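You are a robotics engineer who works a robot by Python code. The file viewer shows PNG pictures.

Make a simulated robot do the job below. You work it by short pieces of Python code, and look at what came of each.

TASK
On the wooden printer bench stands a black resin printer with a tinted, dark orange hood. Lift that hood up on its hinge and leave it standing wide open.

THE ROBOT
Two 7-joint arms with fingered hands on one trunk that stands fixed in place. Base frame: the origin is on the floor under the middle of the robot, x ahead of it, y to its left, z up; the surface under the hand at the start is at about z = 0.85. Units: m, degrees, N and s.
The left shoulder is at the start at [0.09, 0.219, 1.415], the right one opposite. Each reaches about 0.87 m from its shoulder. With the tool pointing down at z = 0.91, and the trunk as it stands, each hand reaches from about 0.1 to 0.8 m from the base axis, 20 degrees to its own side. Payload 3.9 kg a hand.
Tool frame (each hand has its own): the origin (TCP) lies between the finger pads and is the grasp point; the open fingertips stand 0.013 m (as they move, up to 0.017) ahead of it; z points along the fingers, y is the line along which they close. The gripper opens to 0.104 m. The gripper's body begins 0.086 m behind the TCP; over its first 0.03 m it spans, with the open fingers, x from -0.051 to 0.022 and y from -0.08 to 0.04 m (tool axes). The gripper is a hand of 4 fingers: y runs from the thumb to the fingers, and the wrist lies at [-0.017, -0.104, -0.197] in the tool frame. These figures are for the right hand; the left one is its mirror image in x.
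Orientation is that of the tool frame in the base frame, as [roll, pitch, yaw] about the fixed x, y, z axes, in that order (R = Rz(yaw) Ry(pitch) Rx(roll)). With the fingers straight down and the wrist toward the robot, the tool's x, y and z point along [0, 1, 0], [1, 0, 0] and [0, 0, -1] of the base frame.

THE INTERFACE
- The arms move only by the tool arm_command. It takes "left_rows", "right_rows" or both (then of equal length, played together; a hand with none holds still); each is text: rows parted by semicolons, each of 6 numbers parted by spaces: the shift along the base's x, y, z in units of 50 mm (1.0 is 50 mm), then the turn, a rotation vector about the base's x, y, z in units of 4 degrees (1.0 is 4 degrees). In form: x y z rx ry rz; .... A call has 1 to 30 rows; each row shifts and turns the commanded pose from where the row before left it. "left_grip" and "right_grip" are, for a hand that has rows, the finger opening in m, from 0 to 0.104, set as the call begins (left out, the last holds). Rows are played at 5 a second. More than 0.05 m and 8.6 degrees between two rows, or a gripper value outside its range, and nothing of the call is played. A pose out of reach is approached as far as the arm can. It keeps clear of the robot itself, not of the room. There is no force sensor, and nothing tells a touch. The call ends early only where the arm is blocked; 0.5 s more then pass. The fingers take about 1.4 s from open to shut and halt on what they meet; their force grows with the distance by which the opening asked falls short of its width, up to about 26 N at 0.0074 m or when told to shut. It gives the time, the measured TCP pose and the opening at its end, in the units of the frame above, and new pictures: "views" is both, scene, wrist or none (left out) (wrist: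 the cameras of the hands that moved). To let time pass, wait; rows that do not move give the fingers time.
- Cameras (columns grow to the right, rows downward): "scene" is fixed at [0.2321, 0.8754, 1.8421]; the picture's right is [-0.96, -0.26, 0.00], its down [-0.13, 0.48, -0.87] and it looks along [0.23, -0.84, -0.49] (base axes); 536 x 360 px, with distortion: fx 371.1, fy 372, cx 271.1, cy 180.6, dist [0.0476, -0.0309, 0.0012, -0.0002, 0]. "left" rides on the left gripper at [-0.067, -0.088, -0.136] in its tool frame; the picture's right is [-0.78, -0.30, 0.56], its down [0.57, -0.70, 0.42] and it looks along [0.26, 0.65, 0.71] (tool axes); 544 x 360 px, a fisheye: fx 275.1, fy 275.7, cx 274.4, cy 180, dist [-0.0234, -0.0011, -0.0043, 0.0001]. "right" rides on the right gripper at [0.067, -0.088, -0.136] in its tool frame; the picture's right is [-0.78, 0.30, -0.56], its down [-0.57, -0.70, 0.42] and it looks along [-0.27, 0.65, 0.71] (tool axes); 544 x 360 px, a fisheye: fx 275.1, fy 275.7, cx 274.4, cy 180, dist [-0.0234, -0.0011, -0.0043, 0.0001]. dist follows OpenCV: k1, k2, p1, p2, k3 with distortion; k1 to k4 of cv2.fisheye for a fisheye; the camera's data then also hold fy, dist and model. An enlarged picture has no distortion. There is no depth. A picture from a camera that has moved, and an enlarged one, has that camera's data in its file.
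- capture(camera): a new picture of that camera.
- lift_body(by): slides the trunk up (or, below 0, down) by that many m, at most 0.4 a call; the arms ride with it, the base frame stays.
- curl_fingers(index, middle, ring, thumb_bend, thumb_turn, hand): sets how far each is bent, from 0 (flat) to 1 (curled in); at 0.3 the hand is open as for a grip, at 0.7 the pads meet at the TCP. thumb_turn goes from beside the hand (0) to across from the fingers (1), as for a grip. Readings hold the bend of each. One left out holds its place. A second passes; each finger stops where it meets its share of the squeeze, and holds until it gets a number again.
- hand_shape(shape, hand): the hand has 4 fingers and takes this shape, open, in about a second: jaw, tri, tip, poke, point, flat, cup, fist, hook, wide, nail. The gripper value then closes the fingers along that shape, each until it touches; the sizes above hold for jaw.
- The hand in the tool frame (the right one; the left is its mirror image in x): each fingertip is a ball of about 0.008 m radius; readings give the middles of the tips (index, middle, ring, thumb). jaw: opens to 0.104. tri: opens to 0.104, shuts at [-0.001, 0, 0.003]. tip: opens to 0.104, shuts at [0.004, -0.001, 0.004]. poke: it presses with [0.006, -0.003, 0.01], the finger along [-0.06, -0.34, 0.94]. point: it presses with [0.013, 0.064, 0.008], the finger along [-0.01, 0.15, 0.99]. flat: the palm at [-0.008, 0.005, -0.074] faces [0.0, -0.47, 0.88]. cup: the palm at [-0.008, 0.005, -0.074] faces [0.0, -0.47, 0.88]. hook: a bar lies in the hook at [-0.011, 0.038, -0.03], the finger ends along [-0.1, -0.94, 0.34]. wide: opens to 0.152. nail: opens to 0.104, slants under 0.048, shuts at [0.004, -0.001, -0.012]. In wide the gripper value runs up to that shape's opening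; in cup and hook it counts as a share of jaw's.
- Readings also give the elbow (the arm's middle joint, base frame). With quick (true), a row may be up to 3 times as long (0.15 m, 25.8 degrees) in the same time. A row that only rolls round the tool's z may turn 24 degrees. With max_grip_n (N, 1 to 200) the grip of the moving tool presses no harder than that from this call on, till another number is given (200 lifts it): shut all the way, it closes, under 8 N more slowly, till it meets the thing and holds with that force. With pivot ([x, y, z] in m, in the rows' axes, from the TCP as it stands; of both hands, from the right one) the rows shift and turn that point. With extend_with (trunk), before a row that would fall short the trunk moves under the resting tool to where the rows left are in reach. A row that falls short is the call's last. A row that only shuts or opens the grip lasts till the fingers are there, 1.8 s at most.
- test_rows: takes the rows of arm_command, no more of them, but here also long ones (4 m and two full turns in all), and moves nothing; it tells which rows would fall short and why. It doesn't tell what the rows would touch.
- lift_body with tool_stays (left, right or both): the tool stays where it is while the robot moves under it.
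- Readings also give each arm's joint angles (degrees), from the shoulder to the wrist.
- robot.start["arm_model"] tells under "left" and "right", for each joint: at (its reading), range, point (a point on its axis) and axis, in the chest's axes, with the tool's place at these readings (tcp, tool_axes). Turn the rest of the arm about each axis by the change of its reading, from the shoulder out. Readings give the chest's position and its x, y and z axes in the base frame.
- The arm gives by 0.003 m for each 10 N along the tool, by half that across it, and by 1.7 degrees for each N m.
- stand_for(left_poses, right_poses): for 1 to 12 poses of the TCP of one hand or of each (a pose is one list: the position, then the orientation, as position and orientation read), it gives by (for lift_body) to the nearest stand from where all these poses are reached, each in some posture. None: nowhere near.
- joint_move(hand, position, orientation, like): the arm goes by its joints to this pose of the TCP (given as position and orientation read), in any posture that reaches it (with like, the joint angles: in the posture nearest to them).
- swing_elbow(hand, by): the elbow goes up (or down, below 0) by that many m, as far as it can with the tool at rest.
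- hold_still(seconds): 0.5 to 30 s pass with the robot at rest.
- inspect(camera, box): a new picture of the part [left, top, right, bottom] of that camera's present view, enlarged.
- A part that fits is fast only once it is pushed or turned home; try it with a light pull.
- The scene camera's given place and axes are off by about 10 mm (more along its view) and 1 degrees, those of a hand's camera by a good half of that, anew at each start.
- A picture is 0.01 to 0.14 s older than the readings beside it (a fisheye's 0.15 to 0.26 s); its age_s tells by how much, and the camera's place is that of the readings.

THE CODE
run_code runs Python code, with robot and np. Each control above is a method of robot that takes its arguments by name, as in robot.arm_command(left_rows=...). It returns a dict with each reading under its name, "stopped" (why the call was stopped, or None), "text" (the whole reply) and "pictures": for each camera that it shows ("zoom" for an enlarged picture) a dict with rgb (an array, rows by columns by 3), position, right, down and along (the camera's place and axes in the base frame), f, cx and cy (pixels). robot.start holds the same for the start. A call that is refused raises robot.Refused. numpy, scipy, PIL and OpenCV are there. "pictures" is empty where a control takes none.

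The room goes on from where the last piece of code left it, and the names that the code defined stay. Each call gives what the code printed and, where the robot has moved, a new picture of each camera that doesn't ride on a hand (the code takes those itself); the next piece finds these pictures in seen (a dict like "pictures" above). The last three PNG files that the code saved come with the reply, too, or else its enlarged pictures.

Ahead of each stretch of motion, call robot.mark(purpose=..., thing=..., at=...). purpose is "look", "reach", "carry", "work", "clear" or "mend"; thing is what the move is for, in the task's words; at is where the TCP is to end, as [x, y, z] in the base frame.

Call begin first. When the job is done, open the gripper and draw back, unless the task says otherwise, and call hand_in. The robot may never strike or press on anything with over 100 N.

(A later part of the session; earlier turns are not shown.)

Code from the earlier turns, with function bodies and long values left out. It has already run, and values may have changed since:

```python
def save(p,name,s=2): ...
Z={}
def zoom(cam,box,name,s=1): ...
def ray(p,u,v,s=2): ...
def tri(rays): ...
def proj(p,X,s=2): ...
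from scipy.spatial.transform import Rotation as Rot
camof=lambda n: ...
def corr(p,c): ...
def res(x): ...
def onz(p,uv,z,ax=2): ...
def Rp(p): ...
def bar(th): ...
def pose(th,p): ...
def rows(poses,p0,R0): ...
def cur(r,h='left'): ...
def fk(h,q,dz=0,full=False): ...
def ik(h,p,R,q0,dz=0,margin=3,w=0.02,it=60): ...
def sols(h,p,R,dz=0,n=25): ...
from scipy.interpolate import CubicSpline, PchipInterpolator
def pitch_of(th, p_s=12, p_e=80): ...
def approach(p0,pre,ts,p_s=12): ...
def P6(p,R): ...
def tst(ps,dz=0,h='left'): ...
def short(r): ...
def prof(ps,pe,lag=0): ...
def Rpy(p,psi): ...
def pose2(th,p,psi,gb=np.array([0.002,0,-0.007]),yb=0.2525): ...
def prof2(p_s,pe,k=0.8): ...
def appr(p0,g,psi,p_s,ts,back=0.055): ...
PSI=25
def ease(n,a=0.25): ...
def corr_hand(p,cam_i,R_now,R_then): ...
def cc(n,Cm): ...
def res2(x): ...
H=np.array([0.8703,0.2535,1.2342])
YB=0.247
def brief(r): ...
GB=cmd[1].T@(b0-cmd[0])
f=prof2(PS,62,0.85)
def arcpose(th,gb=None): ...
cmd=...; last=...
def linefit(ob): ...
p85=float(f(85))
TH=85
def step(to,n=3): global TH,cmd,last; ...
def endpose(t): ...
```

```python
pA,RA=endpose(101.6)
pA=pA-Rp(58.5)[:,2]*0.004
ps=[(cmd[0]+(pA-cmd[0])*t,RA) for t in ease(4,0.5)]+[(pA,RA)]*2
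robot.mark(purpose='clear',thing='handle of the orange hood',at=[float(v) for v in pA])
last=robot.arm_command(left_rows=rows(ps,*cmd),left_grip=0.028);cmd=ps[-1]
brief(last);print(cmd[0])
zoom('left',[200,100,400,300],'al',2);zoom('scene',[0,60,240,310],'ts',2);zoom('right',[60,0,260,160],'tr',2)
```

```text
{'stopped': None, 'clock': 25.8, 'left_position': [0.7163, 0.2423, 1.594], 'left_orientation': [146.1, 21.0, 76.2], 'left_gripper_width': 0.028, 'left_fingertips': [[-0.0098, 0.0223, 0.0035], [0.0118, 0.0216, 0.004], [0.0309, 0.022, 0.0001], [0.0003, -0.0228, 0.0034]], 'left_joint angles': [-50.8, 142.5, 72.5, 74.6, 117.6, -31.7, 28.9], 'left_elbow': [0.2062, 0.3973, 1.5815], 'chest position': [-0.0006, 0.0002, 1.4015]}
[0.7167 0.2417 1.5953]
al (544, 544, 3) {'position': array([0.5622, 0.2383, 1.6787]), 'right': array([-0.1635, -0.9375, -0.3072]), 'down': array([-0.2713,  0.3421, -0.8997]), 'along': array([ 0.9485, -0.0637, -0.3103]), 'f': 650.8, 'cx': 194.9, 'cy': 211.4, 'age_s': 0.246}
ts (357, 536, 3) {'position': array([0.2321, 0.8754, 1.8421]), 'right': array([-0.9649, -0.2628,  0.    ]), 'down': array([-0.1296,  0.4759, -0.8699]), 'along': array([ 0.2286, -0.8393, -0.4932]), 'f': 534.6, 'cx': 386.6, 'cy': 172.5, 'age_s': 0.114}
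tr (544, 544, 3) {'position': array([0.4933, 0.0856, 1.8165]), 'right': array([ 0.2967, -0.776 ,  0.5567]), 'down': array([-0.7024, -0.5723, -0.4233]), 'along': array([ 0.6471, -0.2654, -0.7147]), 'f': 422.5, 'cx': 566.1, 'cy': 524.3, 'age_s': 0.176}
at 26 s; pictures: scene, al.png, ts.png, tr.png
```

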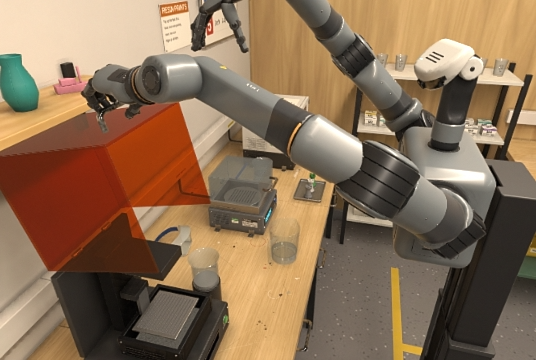

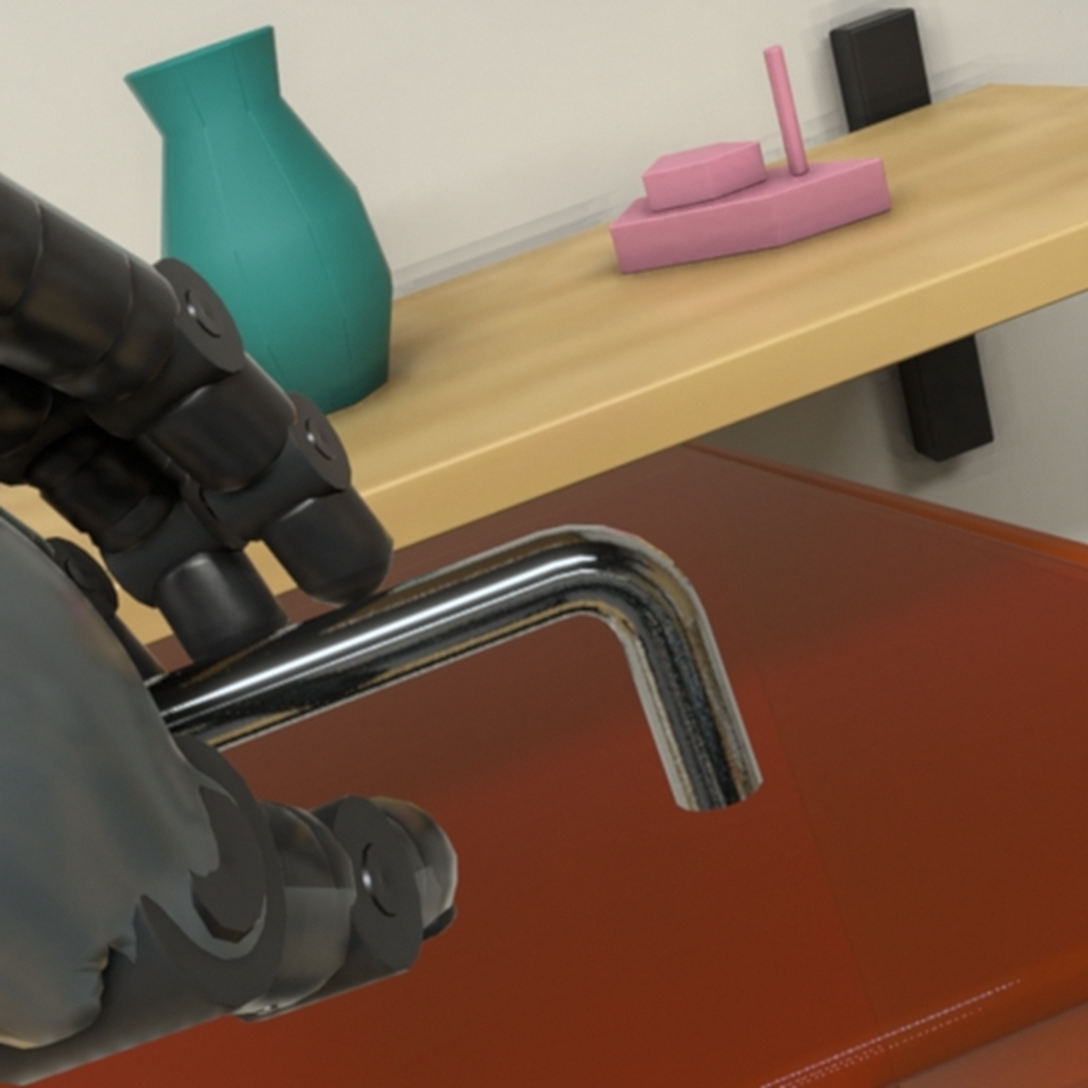

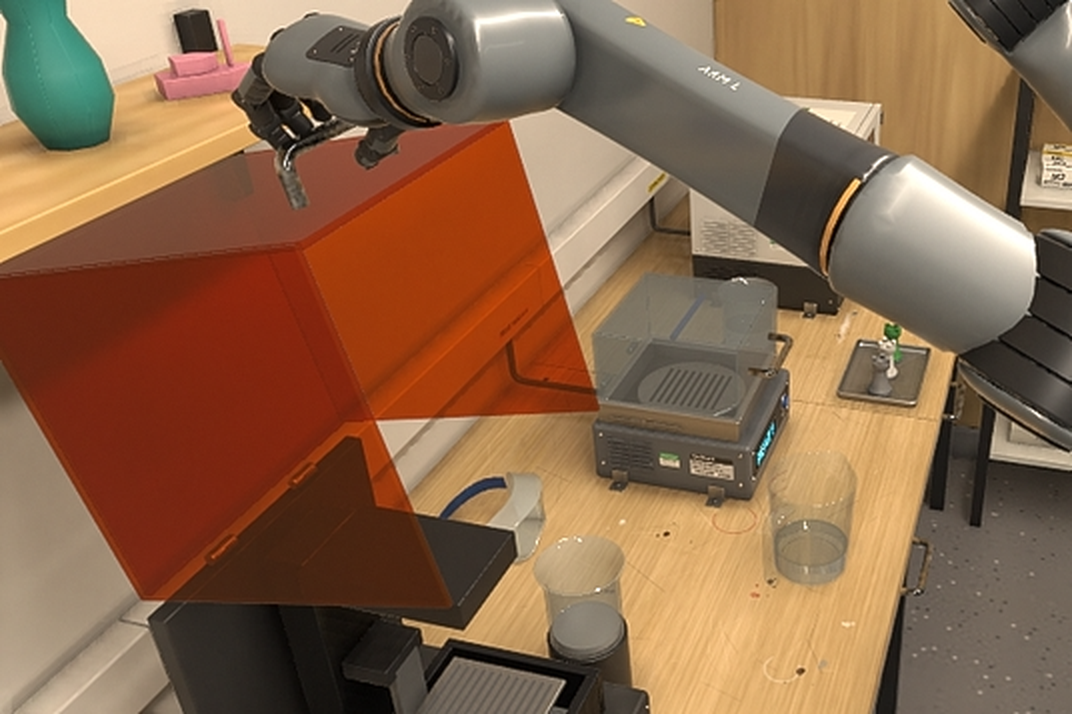

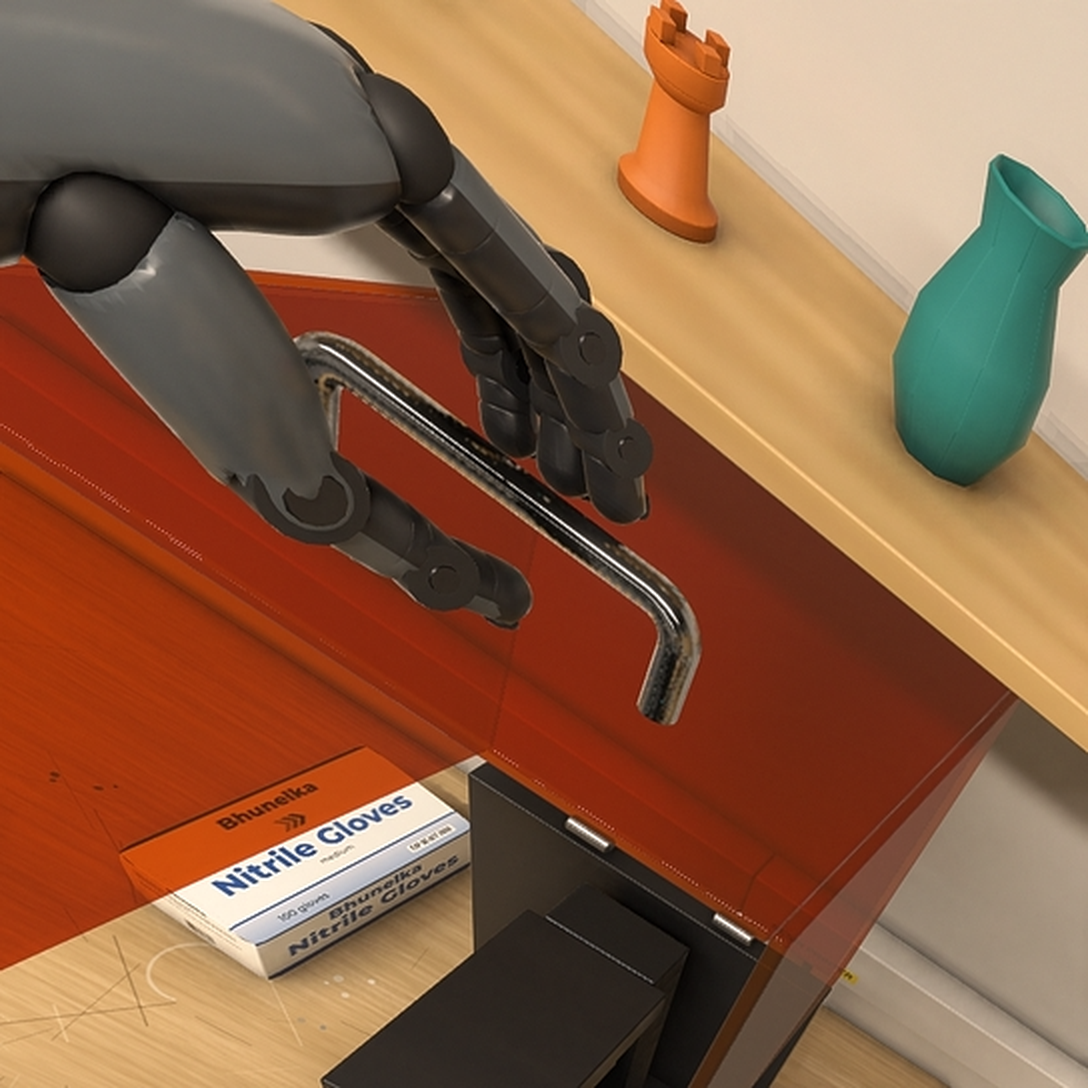

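```python
Rq=Rp(58.5)
p1=cmd[0]-Rq[:,2]*0.05+Rq[:,1]*0.003
psA=[(cmd[0]+(p1-cmd[0])*t,cmd[1]) for t in ease(5,0.4)]
p2=np.array([0.53,0.31,1.68])
cs=CubicSpline([0,.4,1],[p1,[0.635,0.262,1.672],p2],bc_type='natural')
psB=[(cs(t),Rpy(58.5+(62-58.5)*t,PSI)) for t in ease(9,0.4)]
r=robot.test_rows(left_rows=rows(psA+psB,*cmd));print(r['text'])
if 'every row' in r['text']:
    robot.mark(purpose='clear',thing='handle of the orange hood',at=[float(v) for v in p2])
    last=robot.arm_command(left_rows=rows(psA,*cmd));cmd=psA[-1]
    if last['stopped'] is None:
        last=robot.arm_command(left_rows=rows(psB,*cmd),left_grip=0.104);cmd=psB[-1]
    brief(last)
    old=Z['ts']['rgb'].astype(float)
    zoom('scene',[0,60,240,310],'ts',2);save(robot.capture(camera='right')['pictures']['right'],'right.png');save(robot.capture(camera='left')['pictures']['left'],'left.png')
```

```text
every row is in reach
left fingertips at the last pose, as now bent (base frame): [[0.55, 0.3, 1.69], [0.554, 0.318, 1.683], [0.557, 0.338, 1.679], [0.512, 0.308, 1.667]]
{'stopped': None, 'clock': 29.5, 'left_position': [0.5305, 0.3085, 1.6809], 'left_orientation': [149.6, 21.8, 77.6], 'left_gripper_width': 0.0962, 'left_fingertips': [[-0.0121, 0.0576, 0.0024], [0.0106, 0.0592, 0.0042], [0.0358, 0.0585, 0.0004], [0.0005, -0.0594, 0.0011]], 'left_joint angles': [-27.4, 116.9, 74.7, 93.7, 114.5, -59.8, 33.8], 'left_elbow': [0.103, 0.4719, 1.5492], 'chest position': [-0.0002, 0.0001, 1.4015]}
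ts (357, 536, 3) {'position': array([0.2321, 0.8754, 1.8421]), 'right': array([-0.9649, -0.2628,  0.    ]), 'down': array([-0.1296,  0.4759, -0.8699]), 'along': array([ 0.2286, -0.8393, -0.4932]), 'f': 534.6, 'cx': 386.6, 'cy': 172.5, 'age_s': 0.077}
at 31 s; pictures: scene, ts.png, right.png, left.png
```

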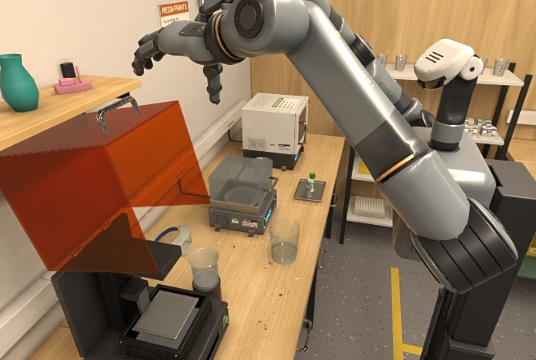

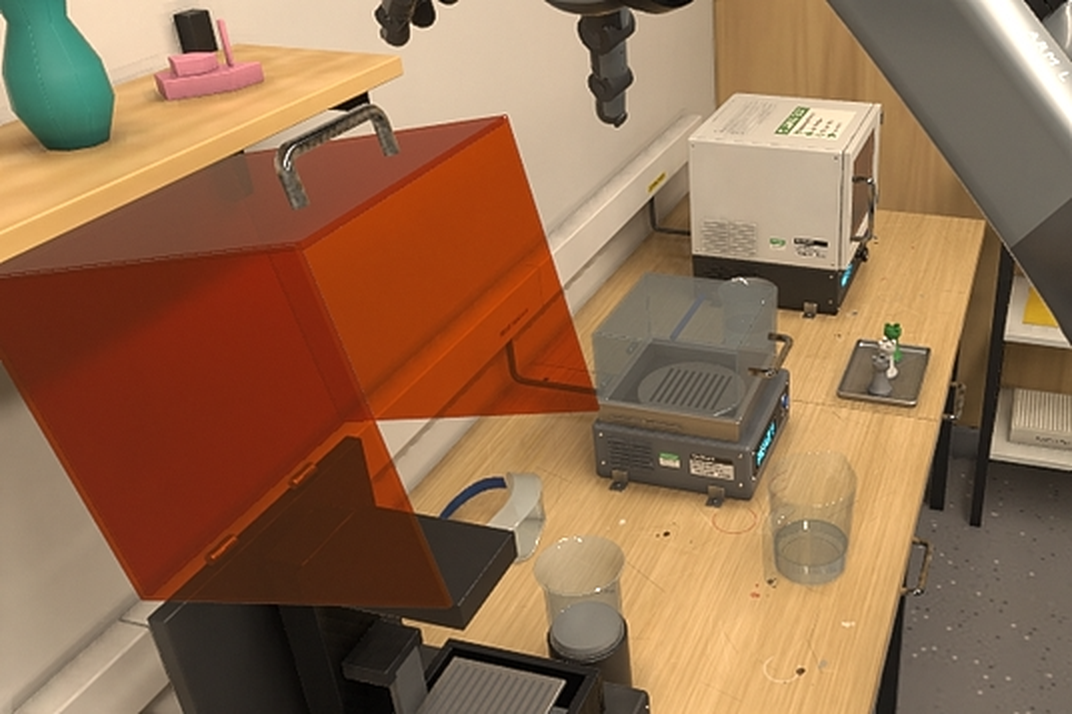

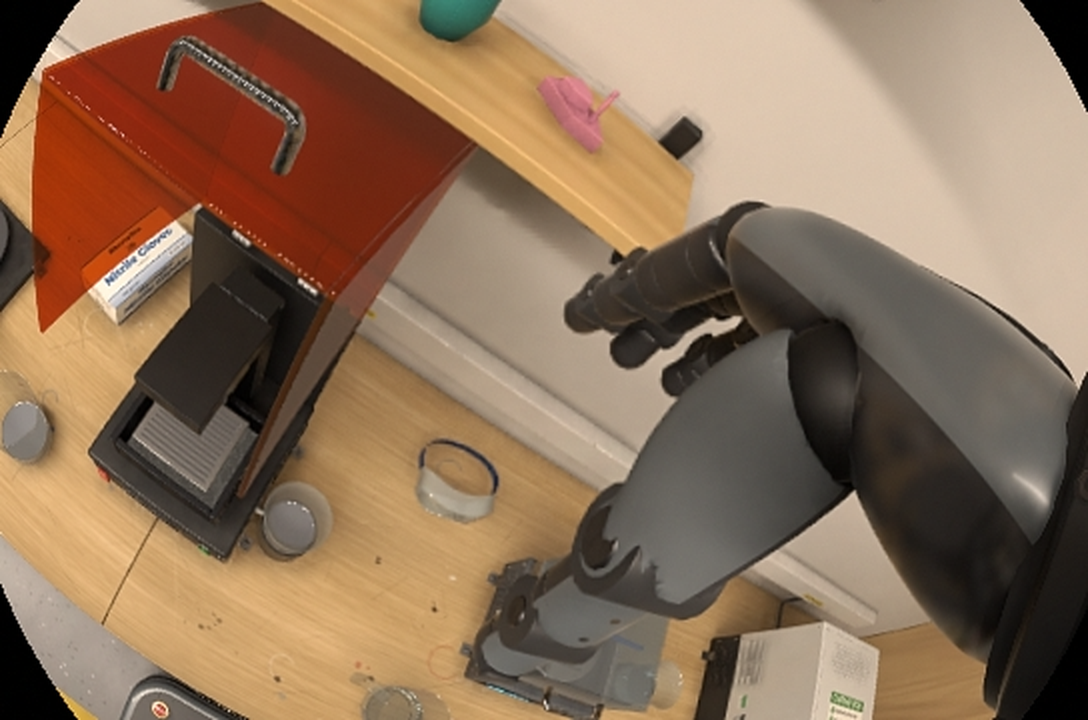

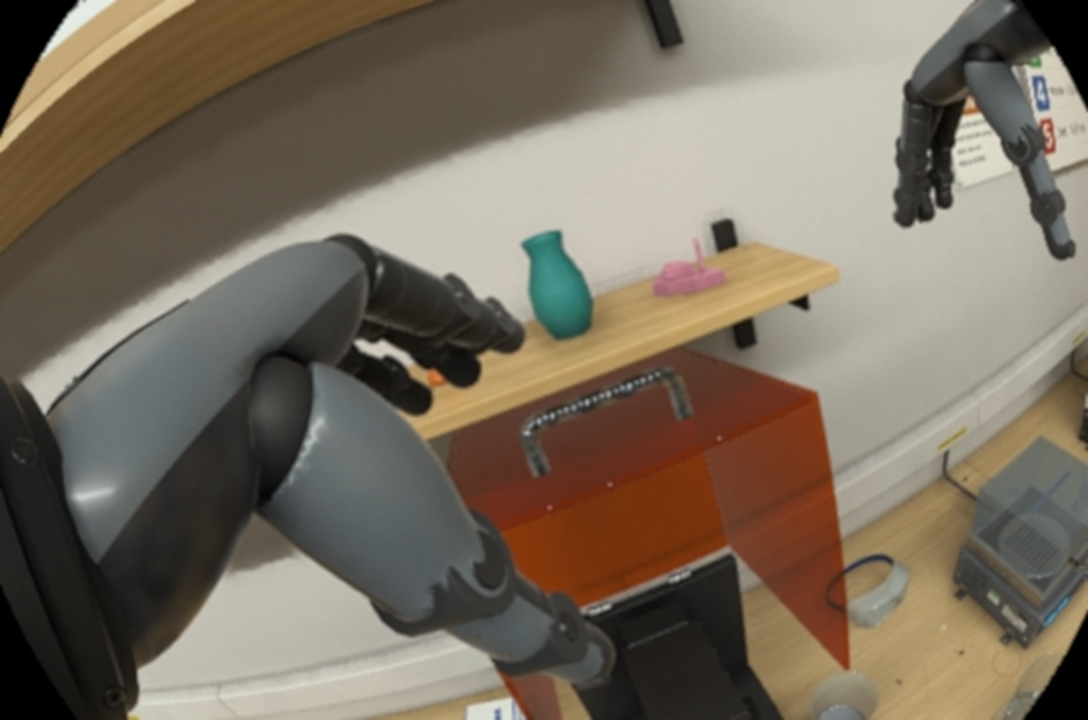

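Request:
hand_in()

```text
Handed in.
```

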